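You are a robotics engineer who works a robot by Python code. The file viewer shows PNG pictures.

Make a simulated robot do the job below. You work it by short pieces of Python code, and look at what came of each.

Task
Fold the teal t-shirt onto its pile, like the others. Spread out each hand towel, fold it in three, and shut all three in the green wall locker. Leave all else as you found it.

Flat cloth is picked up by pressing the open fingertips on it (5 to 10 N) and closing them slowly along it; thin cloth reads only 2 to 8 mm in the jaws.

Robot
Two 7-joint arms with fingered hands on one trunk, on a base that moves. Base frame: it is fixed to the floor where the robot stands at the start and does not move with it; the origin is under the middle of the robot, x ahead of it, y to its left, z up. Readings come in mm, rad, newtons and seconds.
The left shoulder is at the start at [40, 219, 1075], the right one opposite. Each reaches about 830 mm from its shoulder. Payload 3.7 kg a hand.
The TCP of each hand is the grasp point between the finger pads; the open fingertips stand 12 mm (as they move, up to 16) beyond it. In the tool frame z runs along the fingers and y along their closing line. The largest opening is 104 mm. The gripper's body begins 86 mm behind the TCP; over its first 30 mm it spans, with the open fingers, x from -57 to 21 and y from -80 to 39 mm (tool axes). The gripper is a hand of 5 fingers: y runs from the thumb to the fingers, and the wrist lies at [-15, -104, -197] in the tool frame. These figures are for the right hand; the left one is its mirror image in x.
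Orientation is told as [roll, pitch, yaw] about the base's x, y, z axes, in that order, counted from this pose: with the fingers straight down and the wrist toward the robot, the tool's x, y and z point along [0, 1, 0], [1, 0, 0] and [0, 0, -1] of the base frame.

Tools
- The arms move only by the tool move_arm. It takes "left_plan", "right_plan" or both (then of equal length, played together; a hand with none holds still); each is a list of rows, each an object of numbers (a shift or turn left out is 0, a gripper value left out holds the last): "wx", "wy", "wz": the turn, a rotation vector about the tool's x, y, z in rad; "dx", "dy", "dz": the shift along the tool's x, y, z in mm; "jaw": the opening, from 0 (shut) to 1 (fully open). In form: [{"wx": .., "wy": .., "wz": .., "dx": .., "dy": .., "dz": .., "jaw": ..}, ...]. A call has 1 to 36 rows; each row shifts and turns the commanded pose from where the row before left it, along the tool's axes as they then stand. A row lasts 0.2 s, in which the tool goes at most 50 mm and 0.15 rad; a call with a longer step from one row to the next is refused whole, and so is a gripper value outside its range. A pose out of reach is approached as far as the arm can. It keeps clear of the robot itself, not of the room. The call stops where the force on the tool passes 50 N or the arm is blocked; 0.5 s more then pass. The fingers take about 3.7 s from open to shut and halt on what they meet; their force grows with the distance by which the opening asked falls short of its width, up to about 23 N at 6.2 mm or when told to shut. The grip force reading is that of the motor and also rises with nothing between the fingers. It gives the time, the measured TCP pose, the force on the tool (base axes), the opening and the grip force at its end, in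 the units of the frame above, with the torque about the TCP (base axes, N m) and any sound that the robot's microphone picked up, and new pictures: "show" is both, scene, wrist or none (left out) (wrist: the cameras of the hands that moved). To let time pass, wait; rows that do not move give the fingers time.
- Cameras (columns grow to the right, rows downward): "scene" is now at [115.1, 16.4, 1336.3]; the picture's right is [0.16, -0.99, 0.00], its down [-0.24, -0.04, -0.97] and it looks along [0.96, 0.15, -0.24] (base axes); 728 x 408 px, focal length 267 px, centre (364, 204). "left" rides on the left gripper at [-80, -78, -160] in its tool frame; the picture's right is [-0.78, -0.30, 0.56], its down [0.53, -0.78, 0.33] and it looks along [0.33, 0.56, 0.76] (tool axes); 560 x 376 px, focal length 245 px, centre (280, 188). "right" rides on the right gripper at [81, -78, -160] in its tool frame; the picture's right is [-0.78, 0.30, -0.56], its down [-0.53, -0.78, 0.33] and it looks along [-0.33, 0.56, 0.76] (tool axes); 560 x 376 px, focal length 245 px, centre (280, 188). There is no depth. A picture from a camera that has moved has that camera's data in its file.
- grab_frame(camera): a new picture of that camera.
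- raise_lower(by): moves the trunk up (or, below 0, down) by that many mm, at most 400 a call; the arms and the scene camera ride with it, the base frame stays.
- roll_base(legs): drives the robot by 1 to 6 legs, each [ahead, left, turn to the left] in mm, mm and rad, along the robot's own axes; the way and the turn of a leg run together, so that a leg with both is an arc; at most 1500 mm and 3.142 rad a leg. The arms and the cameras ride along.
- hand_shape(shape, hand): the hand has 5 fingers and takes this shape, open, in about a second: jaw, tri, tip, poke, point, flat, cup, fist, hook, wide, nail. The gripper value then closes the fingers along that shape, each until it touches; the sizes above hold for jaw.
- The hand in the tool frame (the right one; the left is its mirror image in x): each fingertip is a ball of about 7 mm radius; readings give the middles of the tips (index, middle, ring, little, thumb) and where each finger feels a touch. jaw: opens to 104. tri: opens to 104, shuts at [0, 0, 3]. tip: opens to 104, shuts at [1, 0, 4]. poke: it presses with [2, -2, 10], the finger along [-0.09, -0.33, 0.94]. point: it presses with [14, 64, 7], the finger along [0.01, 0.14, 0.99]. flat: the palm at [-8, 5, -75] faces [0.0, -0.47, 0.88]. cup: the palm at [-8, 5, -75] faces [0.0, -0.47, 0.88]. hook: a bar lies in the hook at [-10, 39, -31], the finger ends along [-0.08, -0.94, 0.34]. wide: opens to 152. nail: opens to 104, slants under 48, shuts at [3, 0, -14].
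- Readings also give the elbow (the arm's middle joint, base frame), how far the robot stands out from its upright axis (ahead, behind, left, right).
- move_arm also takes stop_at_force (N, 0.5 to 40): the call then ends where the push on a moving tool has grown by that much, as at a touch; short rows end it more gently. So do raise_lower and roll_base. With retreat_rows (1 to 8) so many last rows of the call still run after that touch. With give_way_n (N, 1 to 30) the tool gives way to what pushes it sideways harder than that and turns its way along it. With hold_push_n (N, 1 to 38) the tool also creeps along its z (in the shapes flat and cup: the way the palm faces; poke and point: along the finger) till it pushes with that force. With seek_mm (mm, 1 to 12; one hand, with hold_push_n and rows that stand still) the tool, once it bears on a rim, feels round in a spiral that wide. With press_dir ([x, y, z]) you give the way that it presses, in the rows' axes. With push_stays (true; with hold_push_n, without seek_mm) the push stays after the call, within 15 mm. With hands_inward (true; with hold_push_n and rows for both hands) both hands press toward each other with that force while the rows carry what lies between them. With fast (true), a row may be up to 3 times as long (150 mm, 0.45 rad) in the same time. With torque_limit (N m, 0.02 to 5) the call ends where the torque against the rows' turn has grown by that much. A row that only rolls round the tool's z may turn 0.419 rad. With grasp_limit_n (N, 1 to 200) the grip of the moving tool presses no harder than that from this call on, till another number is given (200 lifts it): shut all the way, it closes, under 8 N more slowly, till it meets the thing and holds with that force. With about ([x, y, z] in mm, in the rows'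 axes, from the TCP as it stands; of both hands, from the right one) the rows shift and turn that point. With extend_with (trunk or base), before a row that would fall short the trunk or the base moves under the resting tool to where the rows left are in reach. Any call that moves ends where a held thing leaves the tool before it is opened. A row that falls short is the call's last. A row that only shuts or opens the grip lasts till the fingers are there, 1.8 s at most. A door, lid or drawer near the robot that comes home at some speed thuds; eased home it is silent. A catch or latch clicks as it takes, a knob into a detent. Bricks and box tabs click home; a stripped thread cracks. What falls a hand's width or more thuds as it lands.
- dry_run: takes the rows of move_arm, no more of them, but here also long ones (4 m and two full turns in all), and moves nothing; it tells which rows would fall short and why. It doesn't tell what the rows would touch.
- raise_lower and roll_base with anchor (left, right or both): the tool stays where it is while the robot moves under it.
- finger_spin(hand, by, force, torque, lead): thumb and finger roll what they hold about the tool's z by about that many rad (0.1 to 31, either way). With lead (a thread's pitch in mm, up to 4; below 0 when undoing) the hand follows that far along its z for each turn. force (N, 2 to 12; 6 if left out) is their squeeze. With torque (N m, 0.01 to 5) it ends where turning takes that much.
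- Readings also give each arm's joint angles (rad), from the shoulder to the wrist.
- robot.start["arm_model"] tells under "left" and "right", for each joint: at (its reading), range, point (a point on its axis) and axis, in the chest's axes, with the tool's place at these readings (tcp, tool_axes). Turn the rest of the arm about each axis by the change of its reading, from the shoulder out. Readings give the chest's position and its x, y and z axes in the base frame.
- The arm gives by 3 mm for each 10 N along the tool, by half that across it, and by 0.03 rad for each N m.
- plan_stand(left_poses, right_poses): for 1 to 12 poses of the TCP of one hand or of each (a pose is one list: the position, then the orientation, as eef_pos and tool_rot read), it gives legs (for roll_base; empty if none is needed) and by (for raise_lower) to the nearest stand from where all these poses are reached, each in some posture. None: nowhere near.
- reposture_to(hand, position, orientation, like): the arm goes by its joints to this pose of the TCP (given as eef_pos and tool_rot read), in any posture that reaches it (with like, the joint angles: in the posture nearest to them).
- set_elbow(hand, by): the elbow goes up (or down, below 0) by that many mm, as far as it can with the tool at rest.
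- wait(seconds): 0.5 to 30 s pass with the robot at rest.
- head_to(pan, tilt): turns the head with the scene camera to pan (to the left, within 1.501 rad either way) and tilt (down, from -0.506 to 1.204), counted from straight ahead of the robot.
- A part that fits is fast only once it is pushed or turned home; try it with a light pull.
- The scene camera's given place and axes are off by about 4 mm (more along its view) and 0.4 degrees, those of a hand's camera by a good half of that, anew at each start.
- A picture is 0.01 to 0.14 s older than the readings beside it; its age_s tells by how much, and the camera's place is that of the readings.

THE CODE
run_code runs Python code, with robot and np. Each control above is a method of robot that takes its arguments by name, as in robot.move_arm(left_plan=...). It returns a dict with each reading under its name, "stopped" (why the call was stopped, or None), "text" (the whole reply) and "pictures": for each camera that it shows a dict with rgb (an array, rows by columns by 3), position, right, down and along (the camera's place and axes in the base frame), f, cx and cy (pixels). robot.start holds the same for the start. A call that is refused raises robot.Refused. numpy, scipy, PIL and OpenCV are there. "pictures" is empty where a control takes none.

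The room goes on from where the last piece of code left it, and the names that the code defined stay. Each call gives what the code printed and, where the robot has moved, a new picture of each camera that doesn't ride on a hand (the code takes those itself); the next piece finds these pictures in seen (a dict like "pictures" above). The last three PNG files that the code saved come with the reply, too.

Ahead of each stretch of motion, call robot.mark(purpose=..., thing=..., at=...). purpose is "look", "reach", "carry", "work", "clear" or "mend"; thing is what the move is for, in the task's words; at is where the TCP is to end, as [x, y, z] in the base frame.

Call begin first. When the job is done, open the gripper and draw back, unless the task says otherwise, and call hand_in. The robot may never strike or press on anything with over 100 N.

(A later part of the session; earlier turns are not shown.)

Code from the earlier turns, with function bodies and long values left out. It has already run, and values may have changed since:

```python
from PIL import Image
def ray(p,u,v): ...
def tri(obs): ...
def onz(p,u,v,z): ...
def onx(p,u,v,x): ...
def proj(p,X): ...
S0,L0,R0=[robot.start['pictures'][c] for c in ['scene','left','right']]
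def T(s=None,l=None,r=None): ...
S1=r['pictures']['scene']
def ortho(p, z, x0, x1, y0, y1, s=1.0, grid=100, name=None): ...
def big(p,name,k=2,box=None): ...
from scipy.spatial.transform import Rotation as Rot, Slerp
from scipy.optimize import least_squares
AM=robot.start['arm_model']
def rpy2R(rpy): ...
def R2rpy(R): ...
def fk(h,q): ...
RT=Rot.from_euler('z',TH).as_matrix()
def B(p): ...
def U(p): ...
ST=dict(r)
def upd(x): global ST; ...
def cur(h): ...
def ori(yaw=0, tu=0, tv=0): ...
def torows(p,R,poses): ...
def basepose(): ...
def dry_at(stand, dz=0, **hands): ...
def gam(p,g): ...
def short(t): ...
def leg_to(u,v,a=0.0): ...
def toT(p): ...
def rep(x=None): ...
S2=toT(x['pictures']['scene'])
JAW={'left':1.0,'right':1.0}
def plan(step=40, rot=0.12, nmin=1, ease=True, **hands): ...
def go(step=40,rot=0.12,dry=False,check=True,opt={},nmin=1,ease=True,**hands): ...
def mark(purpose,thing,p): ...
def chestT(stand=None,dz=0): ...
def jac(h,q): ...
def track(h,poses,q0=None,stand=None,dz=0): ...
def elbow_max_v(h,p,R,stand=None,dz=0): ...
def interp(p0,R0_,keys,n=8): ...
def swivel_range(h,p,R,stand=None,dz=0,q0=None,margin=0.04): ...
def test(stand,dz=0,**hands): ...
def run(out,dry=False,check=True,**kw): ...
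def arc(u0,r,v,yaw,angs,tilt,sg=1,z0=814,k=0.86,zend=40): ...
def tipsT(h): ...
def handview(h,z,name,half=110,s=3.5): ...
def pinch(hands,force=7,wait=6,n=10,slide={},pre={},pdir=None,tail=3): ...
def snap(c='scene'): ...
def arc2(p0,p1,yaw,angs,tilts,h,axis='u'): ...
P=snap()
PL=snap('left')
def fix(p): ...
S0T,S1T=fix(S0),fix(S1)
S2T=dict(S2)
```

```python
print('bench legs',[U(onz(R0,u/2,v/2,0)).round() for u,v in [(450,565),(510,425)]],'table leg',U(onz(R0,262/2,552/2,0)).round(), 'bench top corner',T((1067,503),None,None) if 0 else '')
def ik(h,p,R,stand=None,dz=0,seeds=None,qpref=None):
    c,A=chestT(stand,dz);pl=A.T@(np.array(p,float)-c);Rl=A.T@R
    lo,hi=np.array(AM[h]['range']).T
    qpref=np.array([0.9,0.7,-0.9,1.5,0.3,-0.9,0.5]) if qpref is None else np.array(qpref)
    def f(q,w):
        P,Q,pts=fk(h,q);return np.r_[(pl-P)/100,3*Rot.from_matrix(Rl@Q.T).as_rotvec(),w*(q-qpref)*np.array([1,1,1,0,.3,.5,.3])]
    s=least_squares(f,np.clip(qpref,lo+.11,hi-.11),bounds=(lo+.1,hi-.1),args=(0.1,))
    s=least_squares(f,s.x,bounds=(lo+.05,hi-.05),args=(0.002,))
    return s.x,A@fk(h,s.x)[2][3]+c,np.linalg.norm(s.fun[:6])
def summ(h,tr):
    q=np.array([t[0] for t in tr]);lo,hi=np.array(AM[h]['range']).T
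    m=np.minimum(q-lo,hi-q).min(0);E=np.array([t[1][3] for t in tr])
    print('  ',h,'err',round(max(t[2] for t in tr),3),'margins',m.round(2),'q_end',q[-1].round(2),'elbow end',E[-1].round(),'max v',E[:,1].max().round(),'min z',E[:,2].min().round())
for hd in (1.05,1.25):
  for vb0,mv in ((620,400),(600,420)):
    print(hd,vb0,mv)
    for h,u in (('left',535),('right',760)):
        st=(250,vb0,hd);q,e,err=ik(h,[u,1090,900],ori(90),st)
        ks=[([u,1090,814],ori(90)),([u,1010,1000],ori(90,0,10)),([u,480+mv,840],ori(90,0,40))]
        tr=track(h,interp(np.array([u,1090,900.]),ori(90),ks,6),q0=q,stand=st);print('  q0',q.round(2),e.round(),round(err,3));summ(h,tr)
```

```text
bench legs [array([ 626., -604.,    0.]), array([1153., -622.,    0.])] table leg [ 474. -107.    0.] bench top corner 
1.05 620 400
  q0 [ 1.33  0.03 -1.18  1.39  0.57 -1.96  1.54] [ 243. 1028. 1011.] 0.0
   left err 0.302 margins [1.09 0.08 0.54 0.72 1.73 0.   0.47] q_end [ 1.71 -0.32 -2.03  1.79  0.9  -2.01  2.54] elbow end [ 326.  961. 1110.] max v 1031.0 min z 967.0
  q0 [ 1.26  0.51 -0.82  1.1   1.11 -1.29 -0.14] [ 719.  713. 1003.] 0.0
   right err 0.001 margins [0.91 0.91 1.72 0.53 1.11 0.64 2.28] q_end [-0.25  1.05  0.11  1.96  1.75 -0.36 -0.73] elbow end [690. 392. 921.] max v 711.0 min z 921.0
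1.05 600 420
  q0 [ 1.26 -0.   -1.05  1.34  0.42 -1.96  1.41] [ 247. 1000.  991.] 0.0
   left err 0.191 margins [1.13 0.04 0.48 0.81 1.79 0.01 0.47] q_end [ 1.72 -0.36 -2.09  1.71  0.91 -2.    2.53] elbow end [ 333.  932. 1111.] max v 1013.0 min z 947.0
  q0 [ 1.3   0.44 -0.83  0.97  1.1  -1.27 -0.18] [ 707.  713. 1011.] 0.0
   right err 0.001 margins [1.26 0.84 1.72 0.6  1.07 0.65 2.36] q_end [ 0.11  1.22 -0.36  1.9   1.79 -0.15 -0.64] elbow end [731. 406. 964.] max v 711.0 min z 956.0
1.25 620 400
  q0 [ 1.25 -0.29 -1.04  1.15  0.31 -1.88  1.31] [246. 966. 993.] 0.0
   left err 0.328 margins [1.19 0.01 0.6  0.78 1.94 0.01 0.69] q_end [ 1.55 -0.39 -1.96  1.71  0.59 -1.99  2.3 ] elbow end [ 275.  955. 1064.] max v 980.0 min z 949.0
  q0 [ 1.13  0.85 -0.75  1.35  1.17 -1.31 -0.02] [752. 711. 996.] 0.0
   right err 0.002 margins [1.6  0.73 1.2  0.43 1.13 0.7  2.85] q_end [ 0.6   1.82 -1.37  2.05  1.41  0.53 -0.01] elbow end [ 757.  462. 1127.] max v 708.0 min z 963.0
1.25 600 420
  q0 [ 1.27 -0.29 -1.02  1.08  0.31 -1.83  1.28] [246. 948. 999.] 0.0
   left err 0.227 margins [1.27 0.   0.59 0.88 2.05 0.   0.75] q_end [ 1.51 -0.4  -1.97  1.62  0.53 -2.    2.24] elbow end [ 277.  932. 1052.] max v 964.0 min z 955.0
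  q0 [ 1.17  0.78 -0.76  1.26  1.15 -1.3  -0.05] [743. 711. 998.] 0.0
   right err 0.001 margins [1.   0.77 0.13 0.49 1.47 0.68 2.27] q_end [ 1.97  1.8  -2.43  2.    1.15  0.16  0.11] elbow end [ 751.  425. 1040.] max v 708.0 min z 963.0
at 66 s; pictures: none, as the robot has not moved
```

```python
for hd,vb0,mv in ((1.05,620,400),(1.05,620,480),(1.2,620,480)):
  for yw,tl in ((45,40),(60,30),(70,20),(60,40)):
    print(hd,vb0,mv,yw,tl)
    h,u='left',535
    st=(250,vb0,hd);q,e,err=ik(h,[u,1090,900],ori(yw),st)
    ks=[([u,1090,814],ori(yw)),([u,1030,1000],ori(yw,0,10)),([u,480+mv,840],ori(yw,0,tl))]
    tr=track(h,interp(np.array([u,1090,900.]),ori(yw),ks,6),q0=q,stand=st);print('  q0',q.round(2),e.round(),round(err,3));summ(h,tr)
```

```text
1.05 620 400 45 40
  q0 [ 1.18  0.2  -0.98  1.59  0.66 -1.61  0.78] [ 187. 1043.  970.] 0.0
   left err 0.001 margins [1.34 0.   0.54 0.56 2.22 0.   1.16] q_end [ 1.63 -0.4  -2.02  1.86  0.62 -2.    1.84] elbow end [ 342.  942. 1086.] max v 1041.0 min z 927.0
1.05 620 400 60 30
  q0 [ 1.19  0.13 -1.    1.57  0.53 -1.76  1.01] [ 207. 1034.  969.] 0.0
   left err 0.001 margins [1.33 0.02 0.61 0.63 2.09 0.   0.92] q_end [ 1.63 -0.39 -1.96  1.81  0.77 -2.    2.08] elbow end [ 340.  945. 1088.] max v 1039.0 min z 927.0
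1.05 620 400 70 20
  q0 [ 1.19  0.07 -1.    1.53  0.45 -1.85  1.15] [ 222. 1027.  971.] 0.0
   left err 0.001 margins [1.33 0.06 0.69 0.7  1.98 0.03 0.79] q_end [ 1.63 -0.34 -1.87  1.78  0.88 -1.97  2.21] elbow end [ 332.  957. 1088.] max v 1041.0 min z 928.0
1.05 620 400 60 40
  q0 [ 1.19  0.13 -1.    1.57  0.53 -1.76  1.01] [ 207. 1034.  969.] 0.0
   left err 0.114 margins [1.22 0.03 0.53 0.63 2.06 0.02 0.92] q_end [ 1.67 -0.38 -2.04  1.83  0.7  -1.99  2.07] elbow end [ 338.  947. 1097.] max v 1039.0 min z 927.0
1.05 620 480 45 40
  q0 [ 1.18  0.2  -0.98  1.59  0.66 -1.61  0.78] [ 187. 1043.  970.] 0.0
   left err 0.001 margins [1.61 0.36 0.88 0.58 2.22 0.04 1.82] q_end [ 1.16 -0.04 -1.69  1.88 -0.06 -1.97  1.18] elbow end [250. 999. 950.] max v 1041.0 min z 927.0
1.05 620 480 60 30
  q0 [ 1.19  0.13 -1.    1.57  0.53 -1.76  1.01] [ 207. 1034.  969.] 0.0
   left err 0.001 margins [1.5  0.3  0.78 0.65 2.22 0.   1.31] q_end [ 1.38 -0.1  -1.78  1.82  0.34 -2.    1.69] elbow end [ 276. 1005. 1015.] max v 1039.0 min z 927.0
1.05 620 480 70 20
  q0 [ 1.19  0.07 -1.    1.53  0.45 -1.85  1.15] [ 222. 1027.  971.] 0.0
   left err 0.001 margins [1.37 0.31 0.88 0.72 2.09 0.   1.17] q_end [ 1.38 -0.09 -1.69  1.77  0.49 -2.01  1.83] elbow end [ 273. 1007. 1014.] max v 1041.0 min z 928.0
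1.05 620 480 60 40
  q0 [ 1.19  0.13 -1.    1.57  0.53 -1.76  1.01] [ 207. 1034.  969.] 0.0
   left err 0.001 margins [1.39 0.15 0.52 0.65 2.22 0.   1.07] q_end [ 1.58 -0.25 -2.04  1.78  0.51 -2.01  1.93] elbow end [ 313.  979. 1070.] max v 1039.0 min z 927.0
1.2 620 480 45 40
  q0 [ 1.22  0.01 -1.02  1.43  0.65 -1.54  0.7 ] [ 183. 1012.  978.] 0.0
   left err 0.001 margins [1.59 0.24 0.86 0.68 2.23 0.15 1.86] q_end [ 1.16 -0.16 -1.7   1.79 -0.06 -1.86  1.15] elbow end [227. 975. 951.] max v 1011.0 min z 934.0
1.2 620 480 60 30
  q0 [ 1.22 -0.06 -1.03  1.4   0.51 -1.67  0.94] [ 202. 1003.  978.] 0.0
   left err 0.001 margins [1.59 0.2  0.96 0.76 2.36 0.06 1.66] q_end [ 1.12 -0.2  -1.61  1.73  0.   -1.95  1.34] elbow end [236. 965. 943.] max v 1002.0 min z 935.0
1.2 620 480 70 20
  q0 [ 1.22 -0.11 -1.03  1.36  0.44 -1.76  1.08] [216. 996. 980.] 0.0
   left err 0.001 margins [1.47 0.19 0.97 0.83 2.27 0.03 1.4 ] q_end [ 1.23 -0.22 -1.59  1.67  0.28 -1.97  1.61] elbow end [245. 974. 976.] max v 1003.0 min z 937.0
1.2 620 480 60 40
  q0 [ 1.22 -0.06 -1.03  1.4   0.51 -1.67  0.94] [ 202. 1003.  978.] 0.0
   left err 0.001 margins [1.59 0.17 0.83 0.76 2.36 0.01 1.63] q_end [ 1.14 -0.24 -1.74  1.69 -0.11 -2.    1.37] elbow end [246. 959. 948.] max v 1002.0 min z 935.0
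at 66 s; pictures: none, as the robot has not moved
```

```python
SA=(230,630,1.2)
def pre_pose(p,R,stand):
    u,v,a=basepose();A=Rot.from_euler('z',a-stand[2]).as_matrix()
    return A@(np.array(p,float)-[stand[0],stand[1],0])+[u,v,0],A@R
pl,Rl=pre_pose([520,1075,935],ori(60),SA);pr,Rr=pre_pose([735,1010,935],ori(90),SA)
print(pl.round(),np.degrees(R2rpy(Rl)).round(),pr.round(),np.degrees(R2rpy(Rr)).round())
ql,e,err=ik('left',pl,Rl);print(ql.round(2),e.round(),err)
q0=np.array(ST['left_joint angles']);c,A=chestT()
for t in np.linspace(0,1,9):
    P_,Q_,pts=fk('left',q0+(ql-q0)*t);print((A@P_+c).round(),(A@pts[3]+c).round(),(A@pts[5]+c).round())
go(right=[(pr,Rr)],dry=True)
```

```text
[741. 404. 935.] [  0.   0. -20.] [714. 181. 935.] [ 0.  0. 10.]
[ 1.28 -0.1  -1.02  1.44  0.56 -1.76  0.98] [623. 714. 998.] 1.5226655305774642e-06
[662. 964. 927.] [ 287. 1080. 1254.] [ 528. 1025. 1095.]
[679. 913. 888.] [ 329. 1121. 1179.] [ 575. 1016. 1057.]
[700. 860. 854.] [ 386. 1132. 1104.] [ 627.  984. 1025.]
[724. 799. 828.] [ 451. 1113. 1039.] [ 677.  929. 1004.]
[751. 730. 815.] [ 517. 1065.  990.] [ 718.  852. 1000.]
[773. 651. 819.] [574. 993. 963.] [ 742.  758. 1013.]
[784. 567. 842.] [615. 905. 957.] [ 742.  655. 1043.]
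[775. 482. 882.] [633. 809. 971.] [ 712.  550. 1085.]
[741. 404. 935.] [623. 714. 998.] [ 648.  454. 1132.]
7 rows; DRY: every row is in reach
at 66 s; pictures: scene
```

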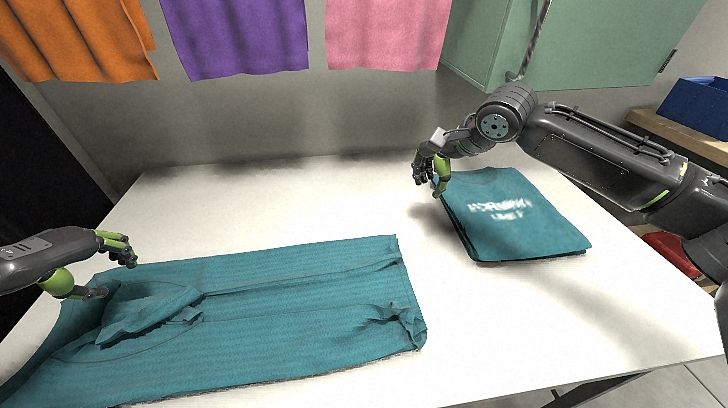

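```python
def repost(h,p,R,like):
    x=robot.reposture_to(hand=h,position=[float(a) for a in B(p)],orientation=[float(a) for a in R2rpy(RT@R)],like=[float(a) for a in like])
    return rep(x)
mark('reach','teal t-shirt',[535,1090,830])
go(step=45,right=[(pr,Rr,0.38)])
try:
    repost('left',pl,Rl,ql);print(ST['left_joint angles'])
except robot.Refused as e: print('refused',e)
```

```text
right joints allow a turn about the tool's z of: [2.967, -1.745] / stops so far: 1
L [663.6 964.2 925.2] rpy [  7. -13. -29.] gap 35.0 grip 0.1 F [0.1, -0.1, 0.1] elbow [ 287. 1082. 1249.]
R [713.8 181.1 935.2] rpy [-0.  0. 10.] gap 37.8 grip 0.1 F [0.2, 0.2, -0.2] elbow [ 333.   84. 1073.]
base [ 2.52007e+02  6.11897e+02 -1.95000e-01] chest z 1075.3 t 68.6
    stops so far: 1
L [740.5 404.5 934.7] rpy [  0.   0. -20.] gap 35.0 grip 0.2 F [0.2, 0.0, -0.1] elbow [ 645.  747. 1089.]
R [714.7 179.9 934.7] rpy [-0.  0. 10.] gap 37.8 grip 0.0 F [0.5, -0.2, 0.0] elbow [ 333.   84. 1073.]
base [ 2.52007e+02  6.11897e+02 -1.95000e-01] chest z 1075.4 t 74.0
[1.602, 0.023, -1.421, 1.461, 0.967, -1.527, 1.258]
at 74 s; pictures: scene
```

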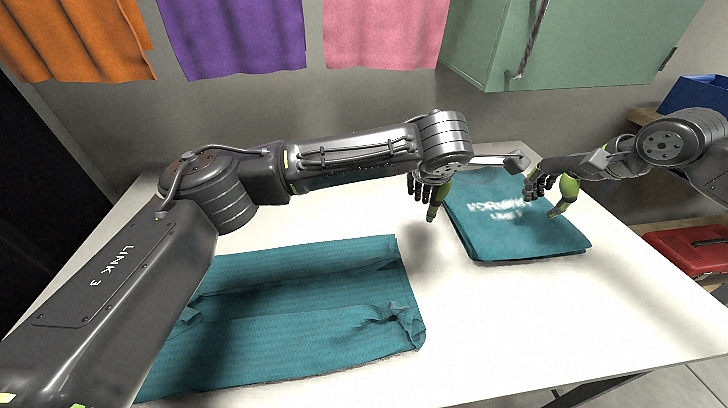

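```python
rep(robot.roll_base(legs=[leg_to(*SA)]))
P=snap();big(P,'c.png',2);ortho(P,808,420,900,750,1250,2.2,grid=50,name='a.png')
Image.fromarray(np.hstack([handview('left',808,None),handview('right',808,None,half=140,s=2.75)])).save('b.png')
```

```text
stops so far: 1
L [ 523.9 1074.5  935. ] rpy [ 0.  0. 60.] gap 35.0 grip 0.1 F [0.4, -0.1, -0.1] elbow [ 170. 1039. 1089.]
R [ 740.2 1009.9  934.5] rpy [ 0.  0. 90.] gap 37.8 grip 0.0 F [0.4, 0.4, -0.4] elbow [ 767.  618. 1073.]
base [233.82  631.483   1.196] chest z 1075.4 t 77.9
at 78 s; pictures: scene, c.png, a.png, b.png
```

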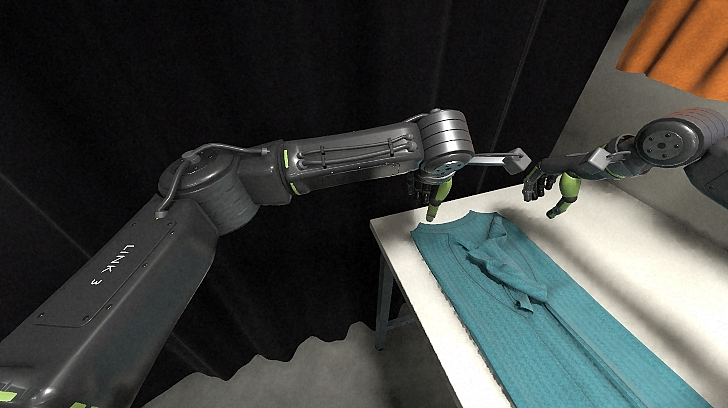

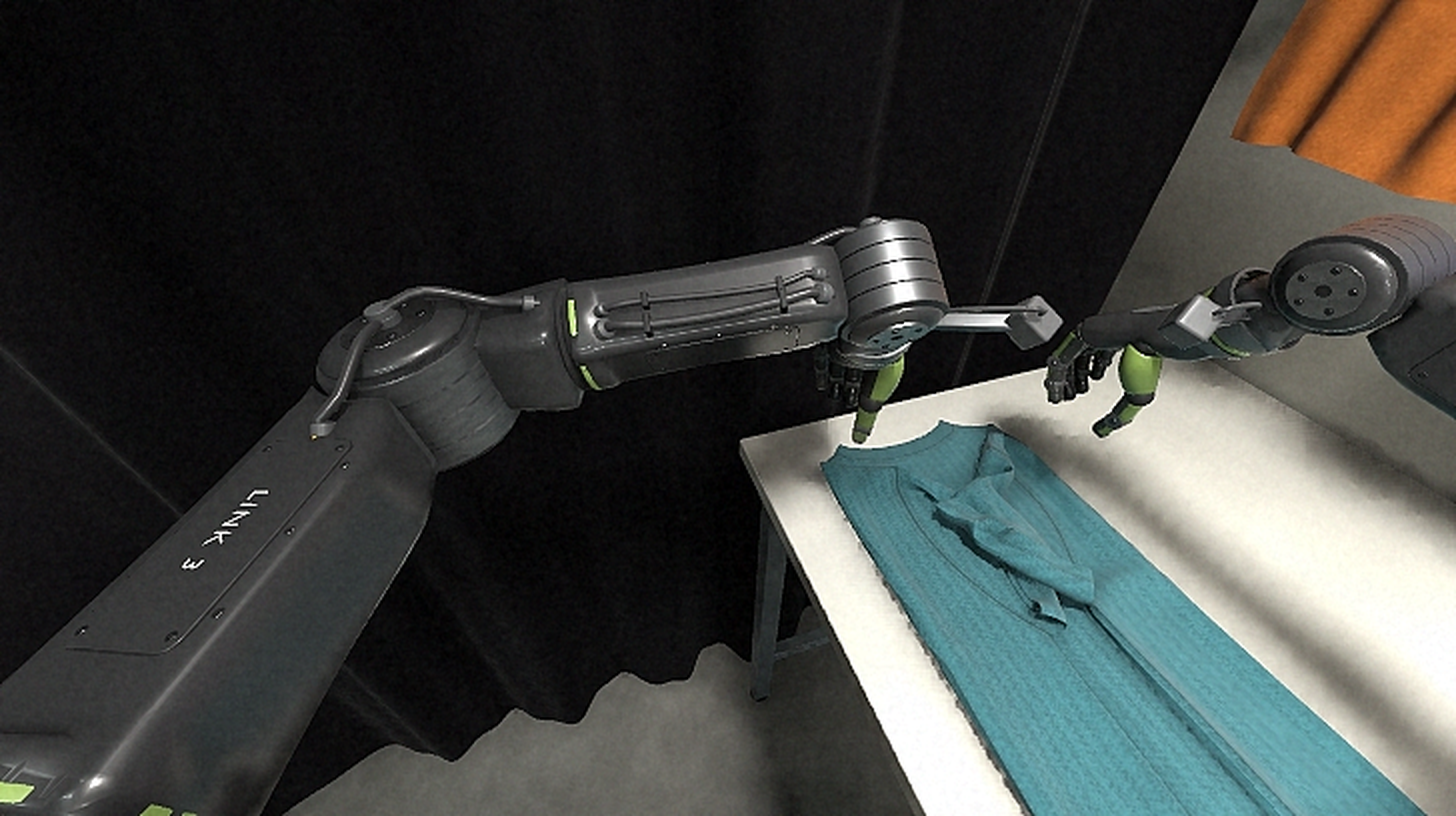

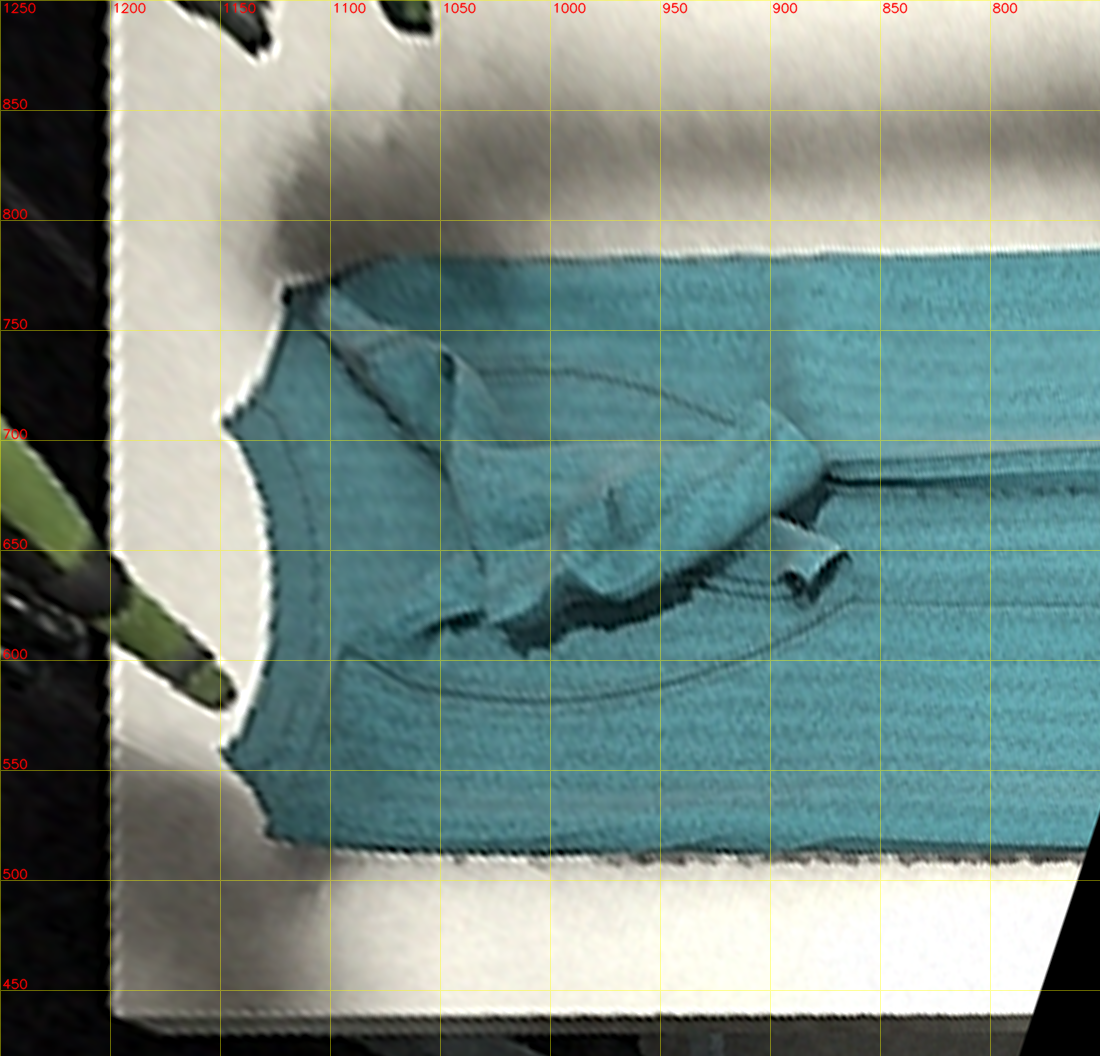

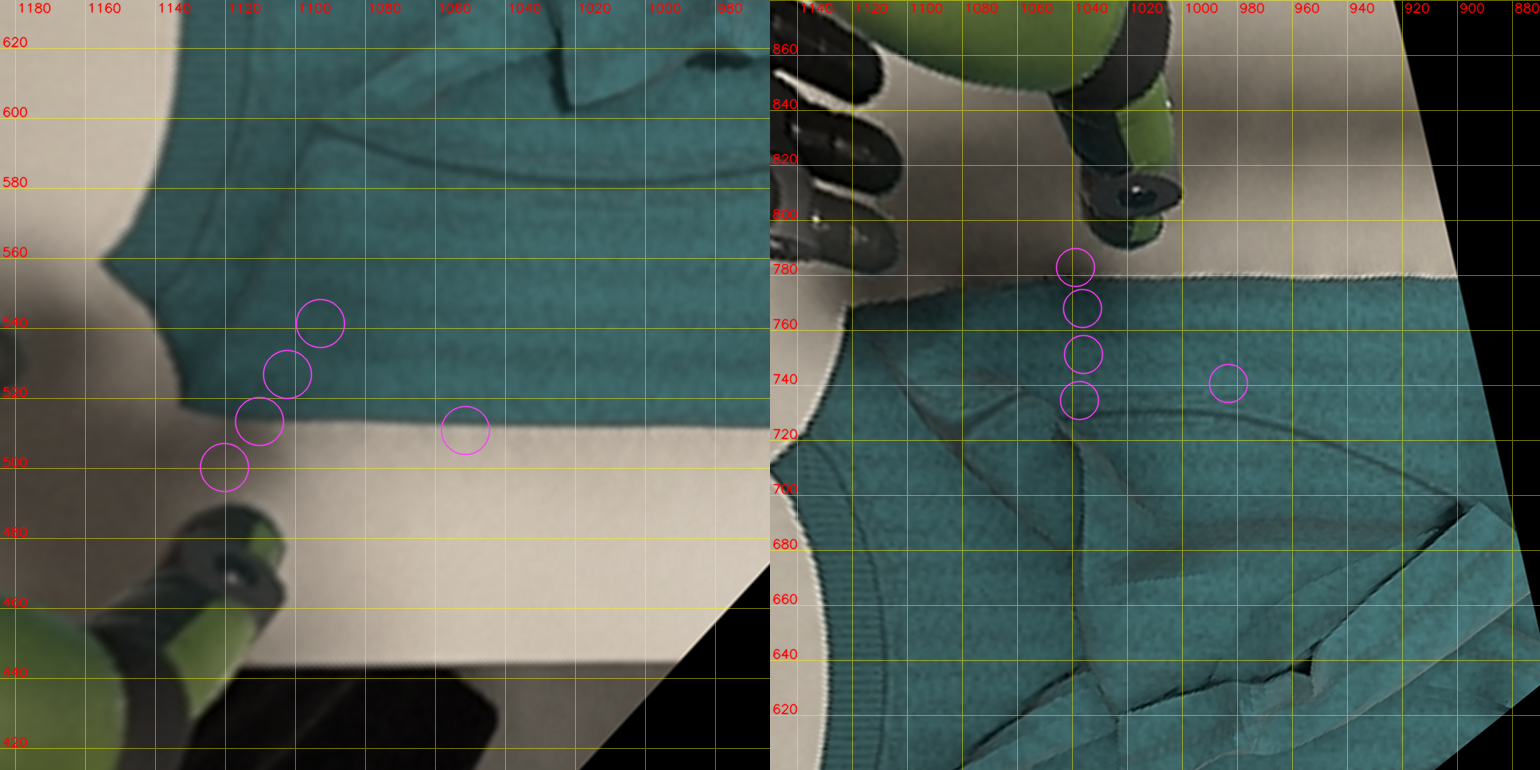

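```python
JAW['left']=0.35
mark('reach','teal t-shirt',[533,1103,816])
go(step=35,left=[([533,1103,870],ori(70),0.38),([533,1103,828],None)],right=[([756,1089,870],ori(90),0.38),([756,1089,828],None)])
x=pinch(['left','right'],wait=8,n=10,force=8,slide={'left':-23,'right':-23})
big(snap('left'),'a.png',2);big(snap('right'),'b.png',2)
```

```text
left joints allow a turn about the tool's z of: [1.92, -0.698] / right joints allow a turn about the tool's z of: [2.269, -1.047] / stops so far: 1
L [ 532.8 1102.8  828. ] rpy [-0.  0. 70.] gap 38.8 grip 0.1 F [0.0, 0.3, 0.0] elbow [ 186. 1029. 1035.]
R [ 754.9 1089.   829.4] rpy [ 0.  0. 90.] gap 37.8 grip 0.0 F [0.0, 0.4, -0.5] elbow [ 750.  690. 1035.]
base [233.82  631.483   1.196] chest z 1075.2 t 80.0
    left_mean force: [1.28, 1.71, 8.79] / right_mean force: [-0.47, 2.13, 8.65] / left joints allow a turn about the tool's z of: [2.094, -0.873] / right joints allow a turn about the tool's z of: [2.618, -1.222] / stops so far: 1
L [ 525.8 1082.3  816.1] rpy [-0. -1. 70.] gap 7.8 grip 23.3 F [1.3, 1.5, 9.0] elbow [ 182. 1029. 1024.]
R [ 754.1 1067.7  814.1] rpy [ 0. -1. 90.] gap 4.6 grip 23.6 F [0.7, 1.6, 9.2] elbow [ 755.  668. 1028.]
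base [233.82  631.483   1.196] chest z 1075.4 t 84.7
at 85 s; pictures: scene, a.png, b.png
```

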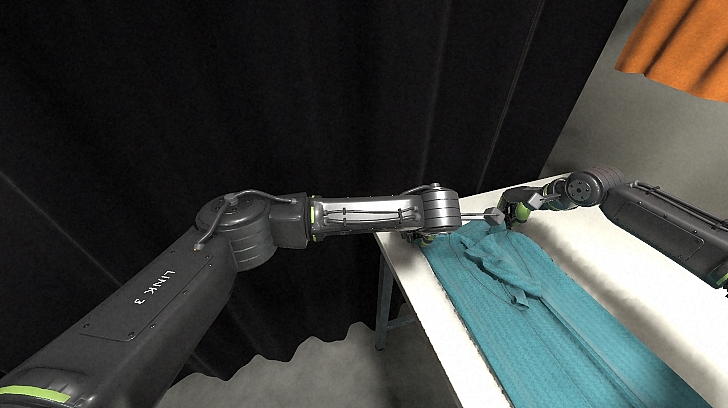

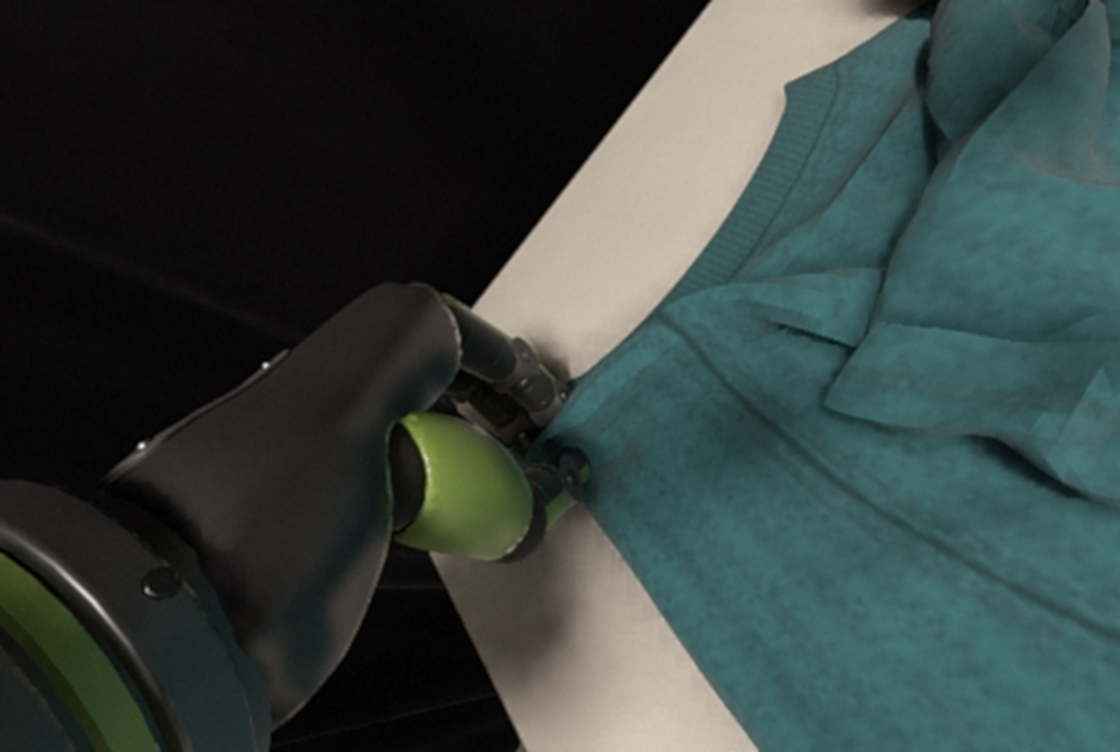

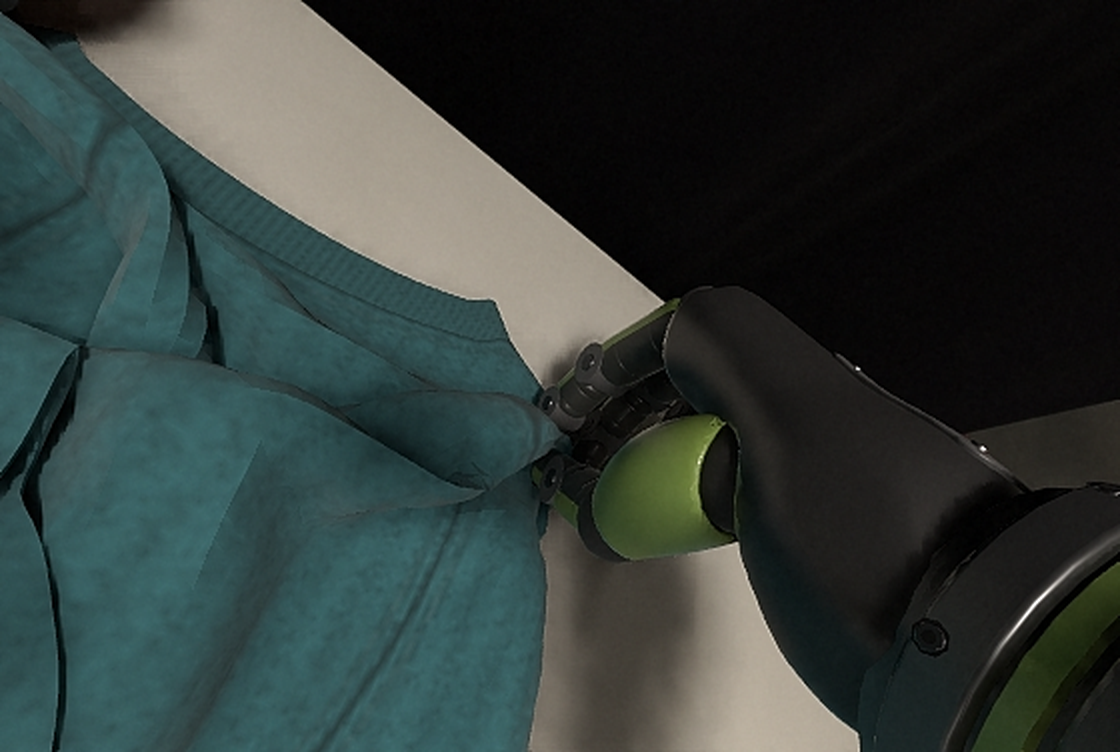

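```python
mark('work','teal t-shirt',[526,500,840])
go(step=25,left=[([526,1074,875],ori(70)),([526,1020,985],ori(66,0,10))],right=[([755,1060,875],ori(90)),([756,1008,985],ori(90,0,15))])
big(snap('left'),'a.png',2);big(snap('right'),'b.png',2);big(snap(),'c.png',2)
```

```text
left joints allow a turn about the tool's z of: [2.618, -0.873] / right joints allow a turn about the tool's z of: [3.142, -2.618] / stops so far: 1
L [ 526.8 1020.5  980.1] rpy [ 5. -8. 66.] gap 1.7 grip 23.2 F [0.4, 0.1, -0.6] elbow [ 199. 1014. 1154.]
R [ 756.1 1008.6  979.5] rpy [  0. -14.  90.] gap 0.0 grip 23.1 F [-0.6, 0.3, -0.4] elbow [ 769.  574. 1073.]
base [233.82  631.483   1.196] chest z 1075.6 t 87.6
at 88 s; pictures: scene, a.png, b.png, c.png
```

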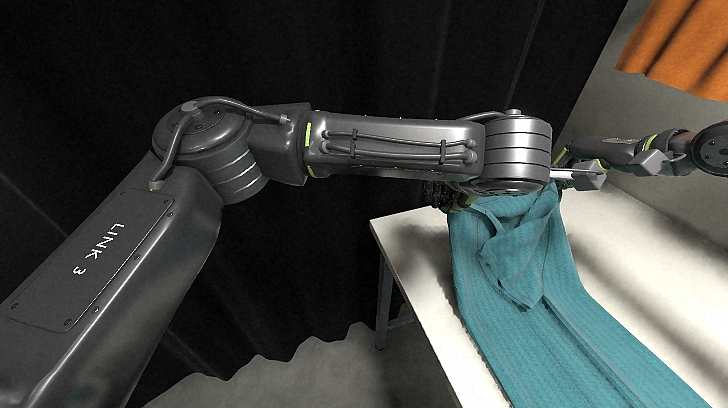

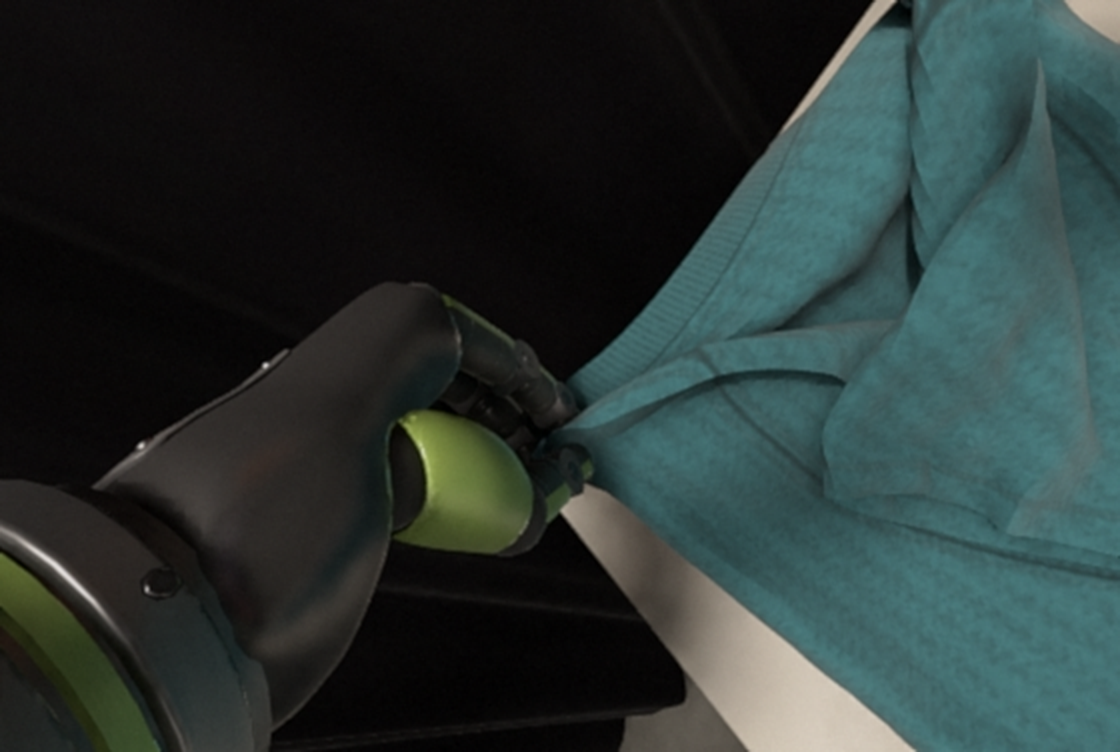

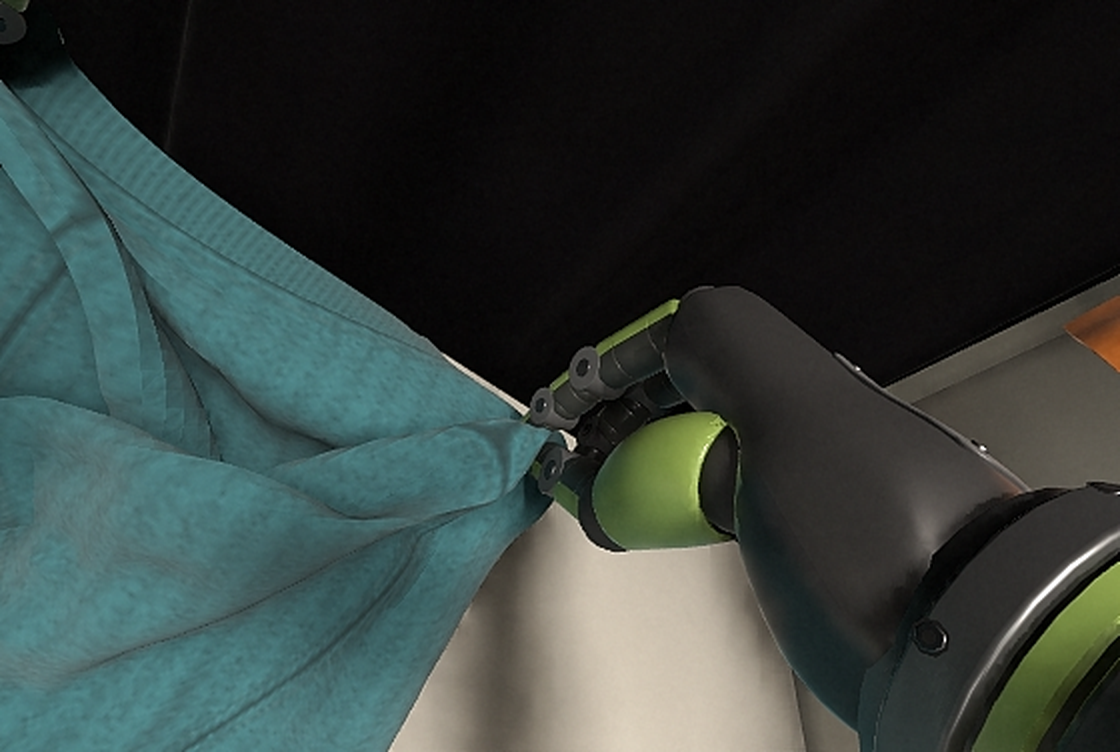

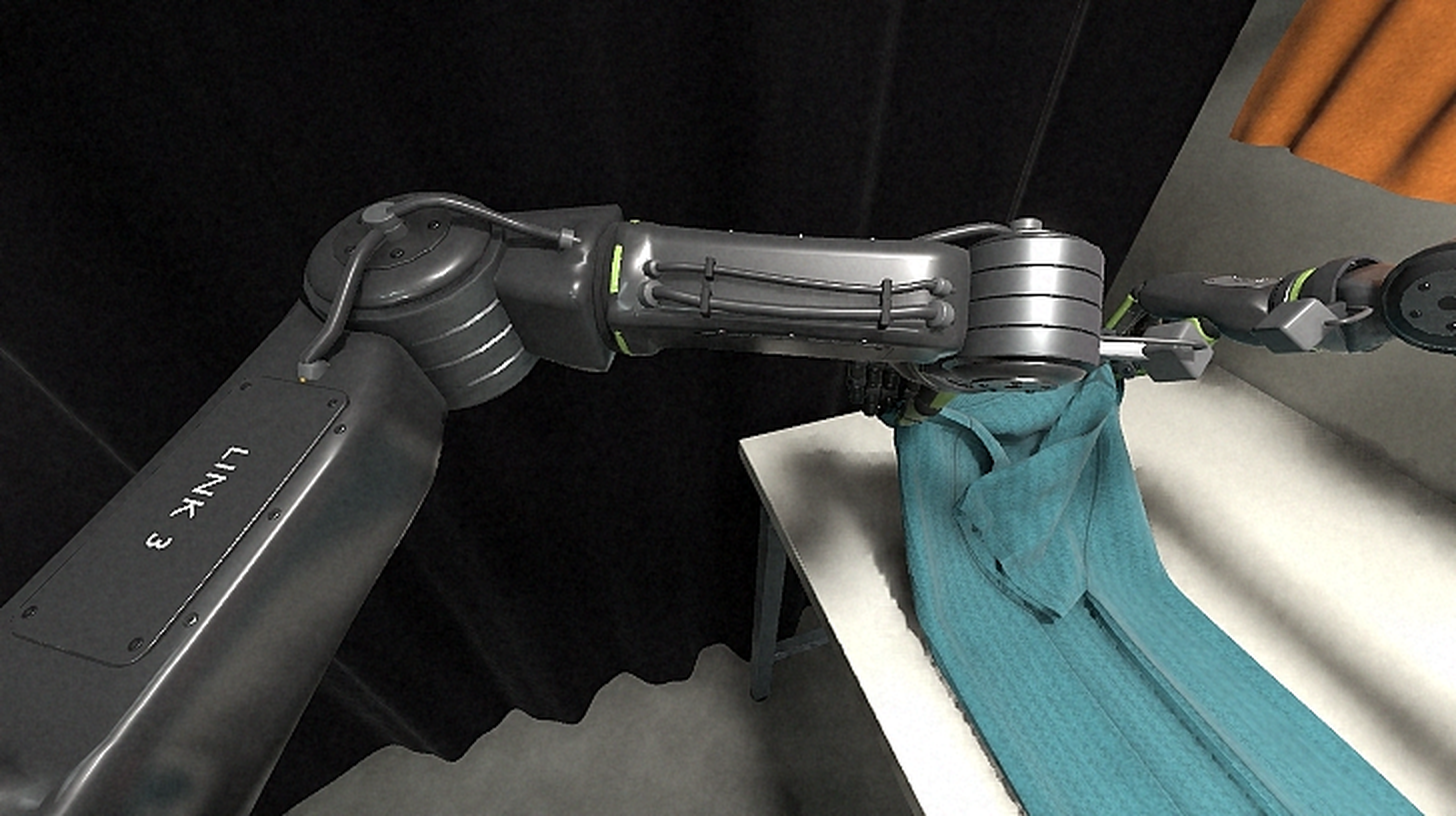

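```python
rep(robot.roll_base(legs=[leg_to(234,182,1.196)]))
big(snap('left'),'a.png',2);big(snap('right'),'b.png',2);big(snap(),'c.png',2)
```

```text
stops so far: 1
L [527.7 568.6 980.5] rpy [ 5. -8. 66.] gap 1.5 grip 22.4 F [0.5, 0.2, -0.3] elbow [ 201.  563. 1154.]
R [757.6 556.6 980. ] rpy [  0. -14.  90.] gap 0.0 grip 23.5 F [-0.4, 0.6, -0.2] elbow [ 770.  123. 1073.]
base [234.321 180.055   1.205] chest z 1075.8 t 90.9
at 91 s; pictures: scene, a.png, b.png, c.png
```

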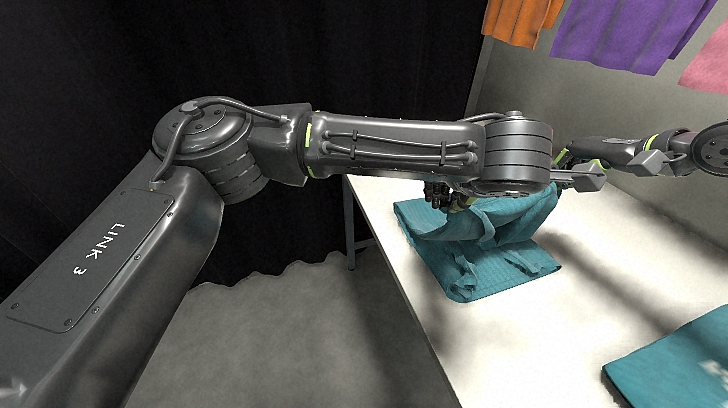

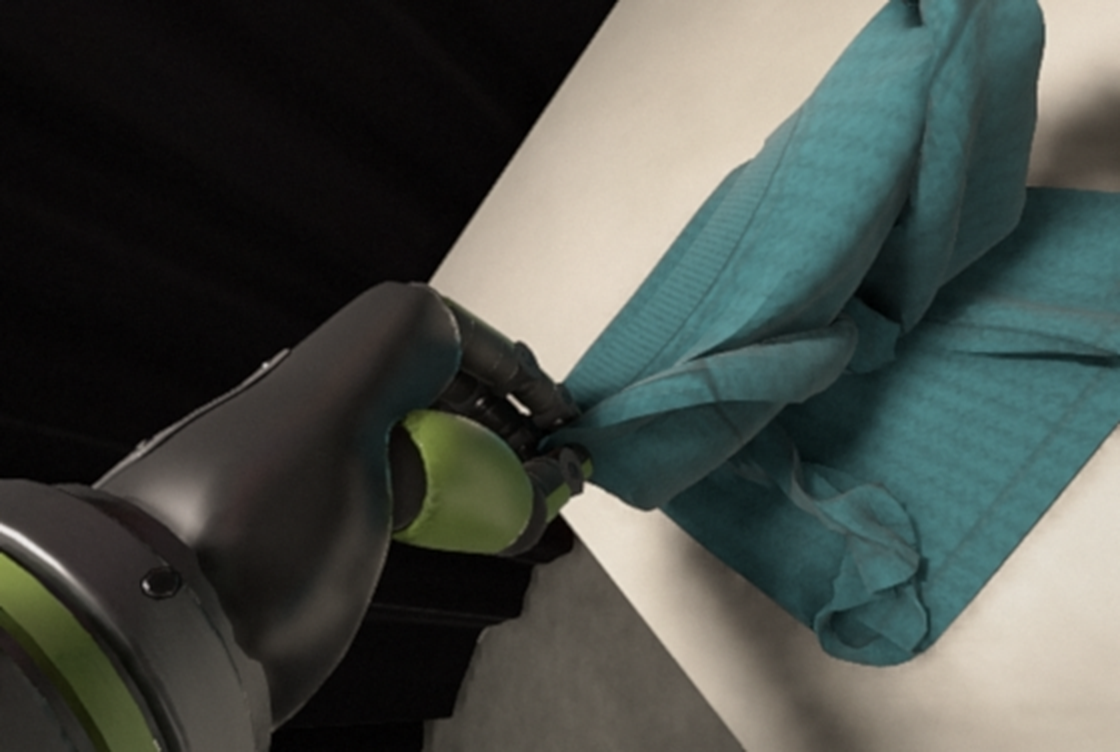

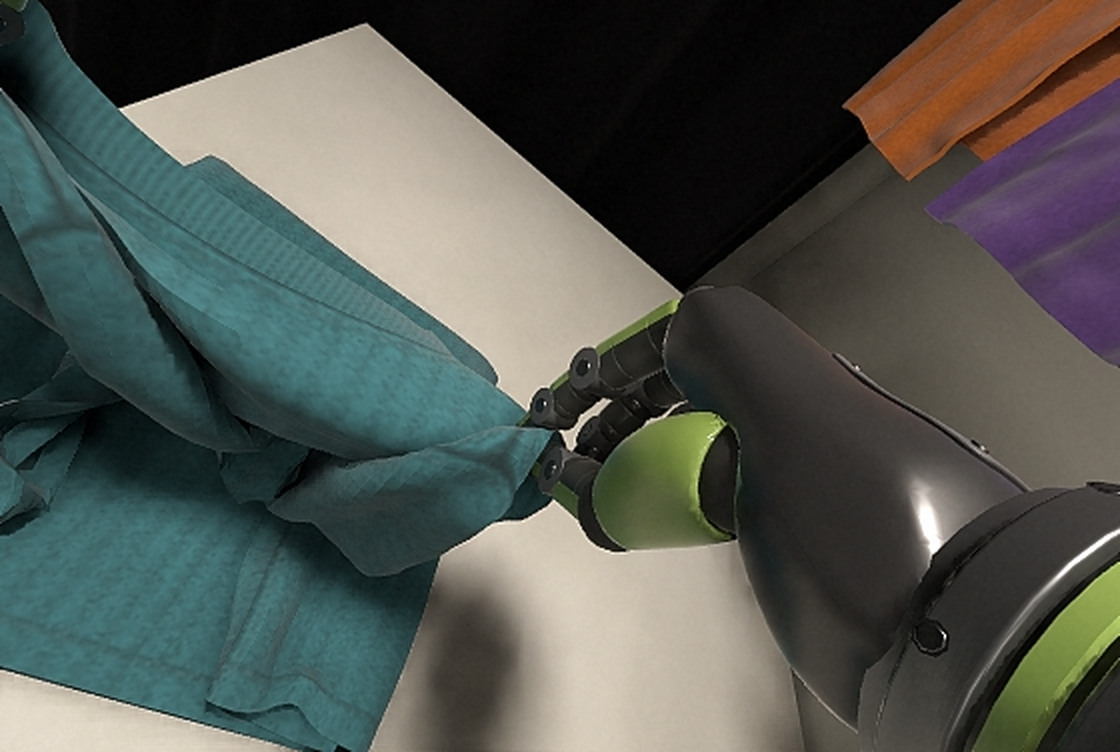

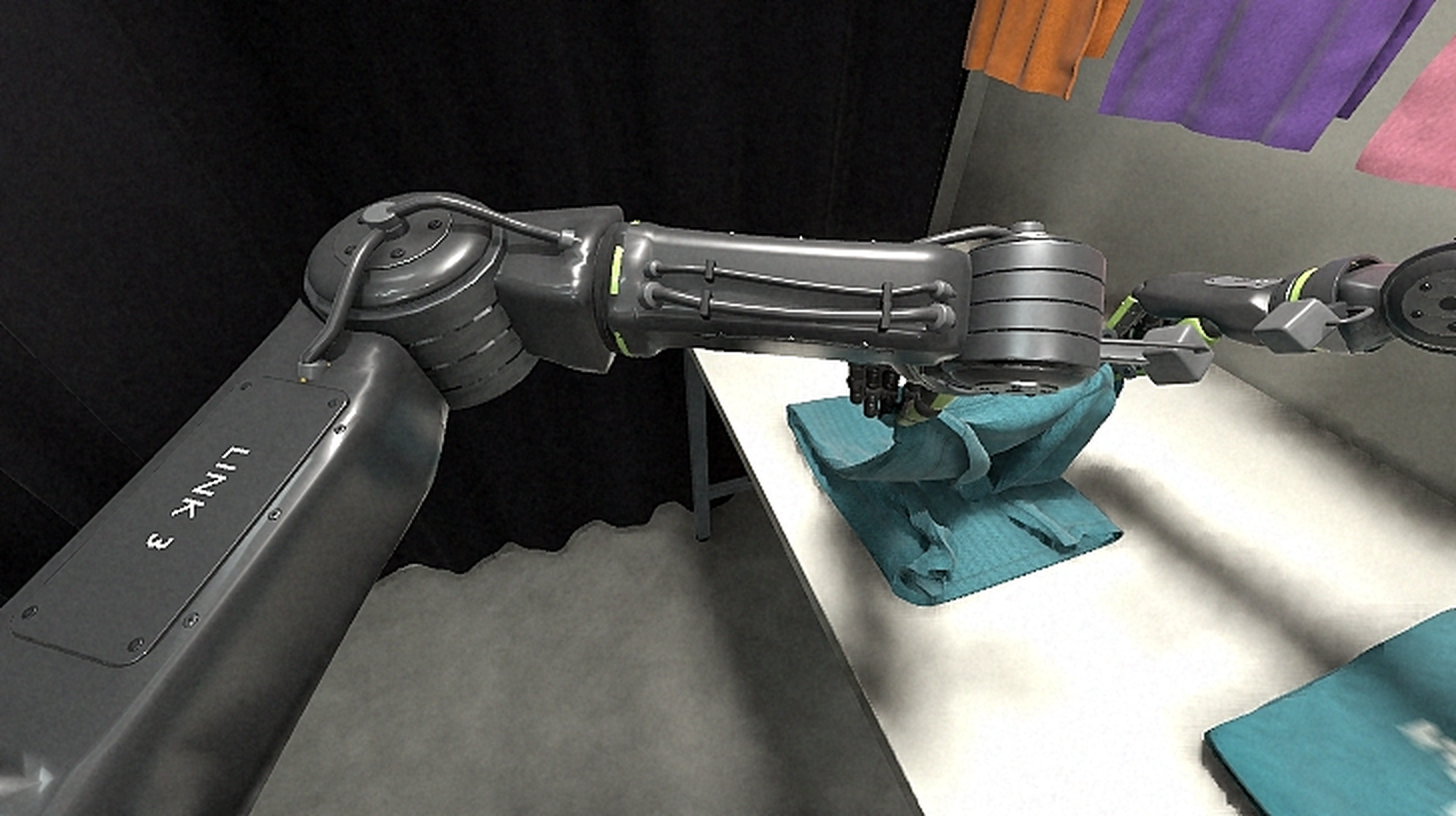

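```python
P=snap();PR=snap('right');PL=snap('left')
print('fold near',onz(P,788/2,404/2,810).round(),onz(PR,210/2,156/2,810).round(),'fold far',onz(PR,495/2,378/2,810).round())
print('hem near',onz(P,932/2,605/2,803).round(),'hem far',onz(P,1123/2,537/2,803).round())
print('table corner',onz(PR,367/2,23/2,800).round())
```

```text
fold near [527. 793. 810.] [500. 792. 810.] fold far [780. 758. 810.]
hem near [545. 474. 803.] hem far [791. 476. 803.]
table corner [ 434. 1218.  800.]
at 91 s; pictures: none, as the robot has not moved
```

```python
Lk=[([528,700,1075],ori(58,0,30)),([528,850,1108],ori(50,0,48))]
Rk=[([758,688,1075],ori(90,0,40)),([758,836,1108],ori(90,0,58))]
Lk2=[([529,760,1050],ori(52,0,45)),([530,650,965],ori(55,0,40)),([531,585,890],ori(58,0,35))]
Rk2=[([759,746,1050],ori(90,0,52)),([761,636,965],ori(90,0,45)),([763,571,890],ori(90,0,40))]
Lk3=[([532,535,845],ori(60,0,33))];Rk3=[([765,522,845],ori(90,0,40))]
go(step=28,left=Lk+Lk2+Lk3,right=Rk+Rk2+Rk3,dry=True)
o=plan(28,left=Lk+Lk2+Lk3,right=Rk+Rk2+Rk3)
for h in o:
    tr=track(h,o[h]);summ(h,tr);print('   elbow max u',max(t[1][3][0] for t in tr).round())
```

```text
30 rows; DRY: every row is in reach
   left err 0.002 margins [1.02 0.12 0.67 0.84 1.85 0.18 1.28] q_end [ 1.51 -0.29 -1.89  1.66  0.44 -1.83  1.72] elbow end [ 250.  536. 1053.] max v 577.0 min z 1053.0
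   elbow max u 250.0
   right err 0.001 margins [1.15 0.95 1.36 0.67 1.05 1.1  2.27] q_end [-0.    1.47 -0.41  1.85  1.15  0.14  0.19] elbow end [ 753.   43. 1036.] max v 343.0 min z 1030.0
   elbow max u 770.0
at 91 s; pictures: scene
```

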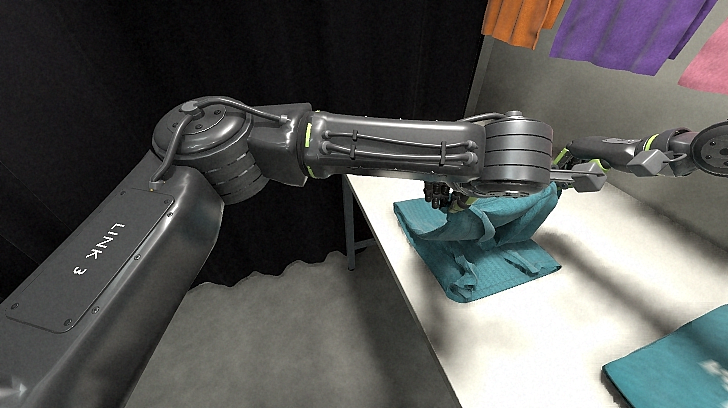

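```python
mark('mend','teal t-shirt',[528,850,1108])
go(step=28,left=Lk,right=Rk)
P=snap();big(P,'c.png',2);big(snap('left'),'a.png',2);big(snap('right'),'b.png',2)
```

```text
left joints allow a turn about the tool's z of: [1.047, -0.873] / right joints allow a turn about the tool's z of: [0.0, 0.0] / stops so far: 1
L [ 528.5  850.3 1108.3] rpy [ 36. -35.  39.] gap 0.9 grip 22.9 F [0.3, 0.0, -0.4] elbow [ 165.  574. 1175.]
R [ 758.2  836.2 1107.1] rpy [ -1. -58.  90.] gap 0.0 grip 23.3 F [0.2, 0.2, -0.4] elbow [ 697.  338. 1043.]
base [234.417 179.952   1.205] chest z 1076.3 t 94.8
at 95 s; pictures: scene, c.png, a.png, b.png
```

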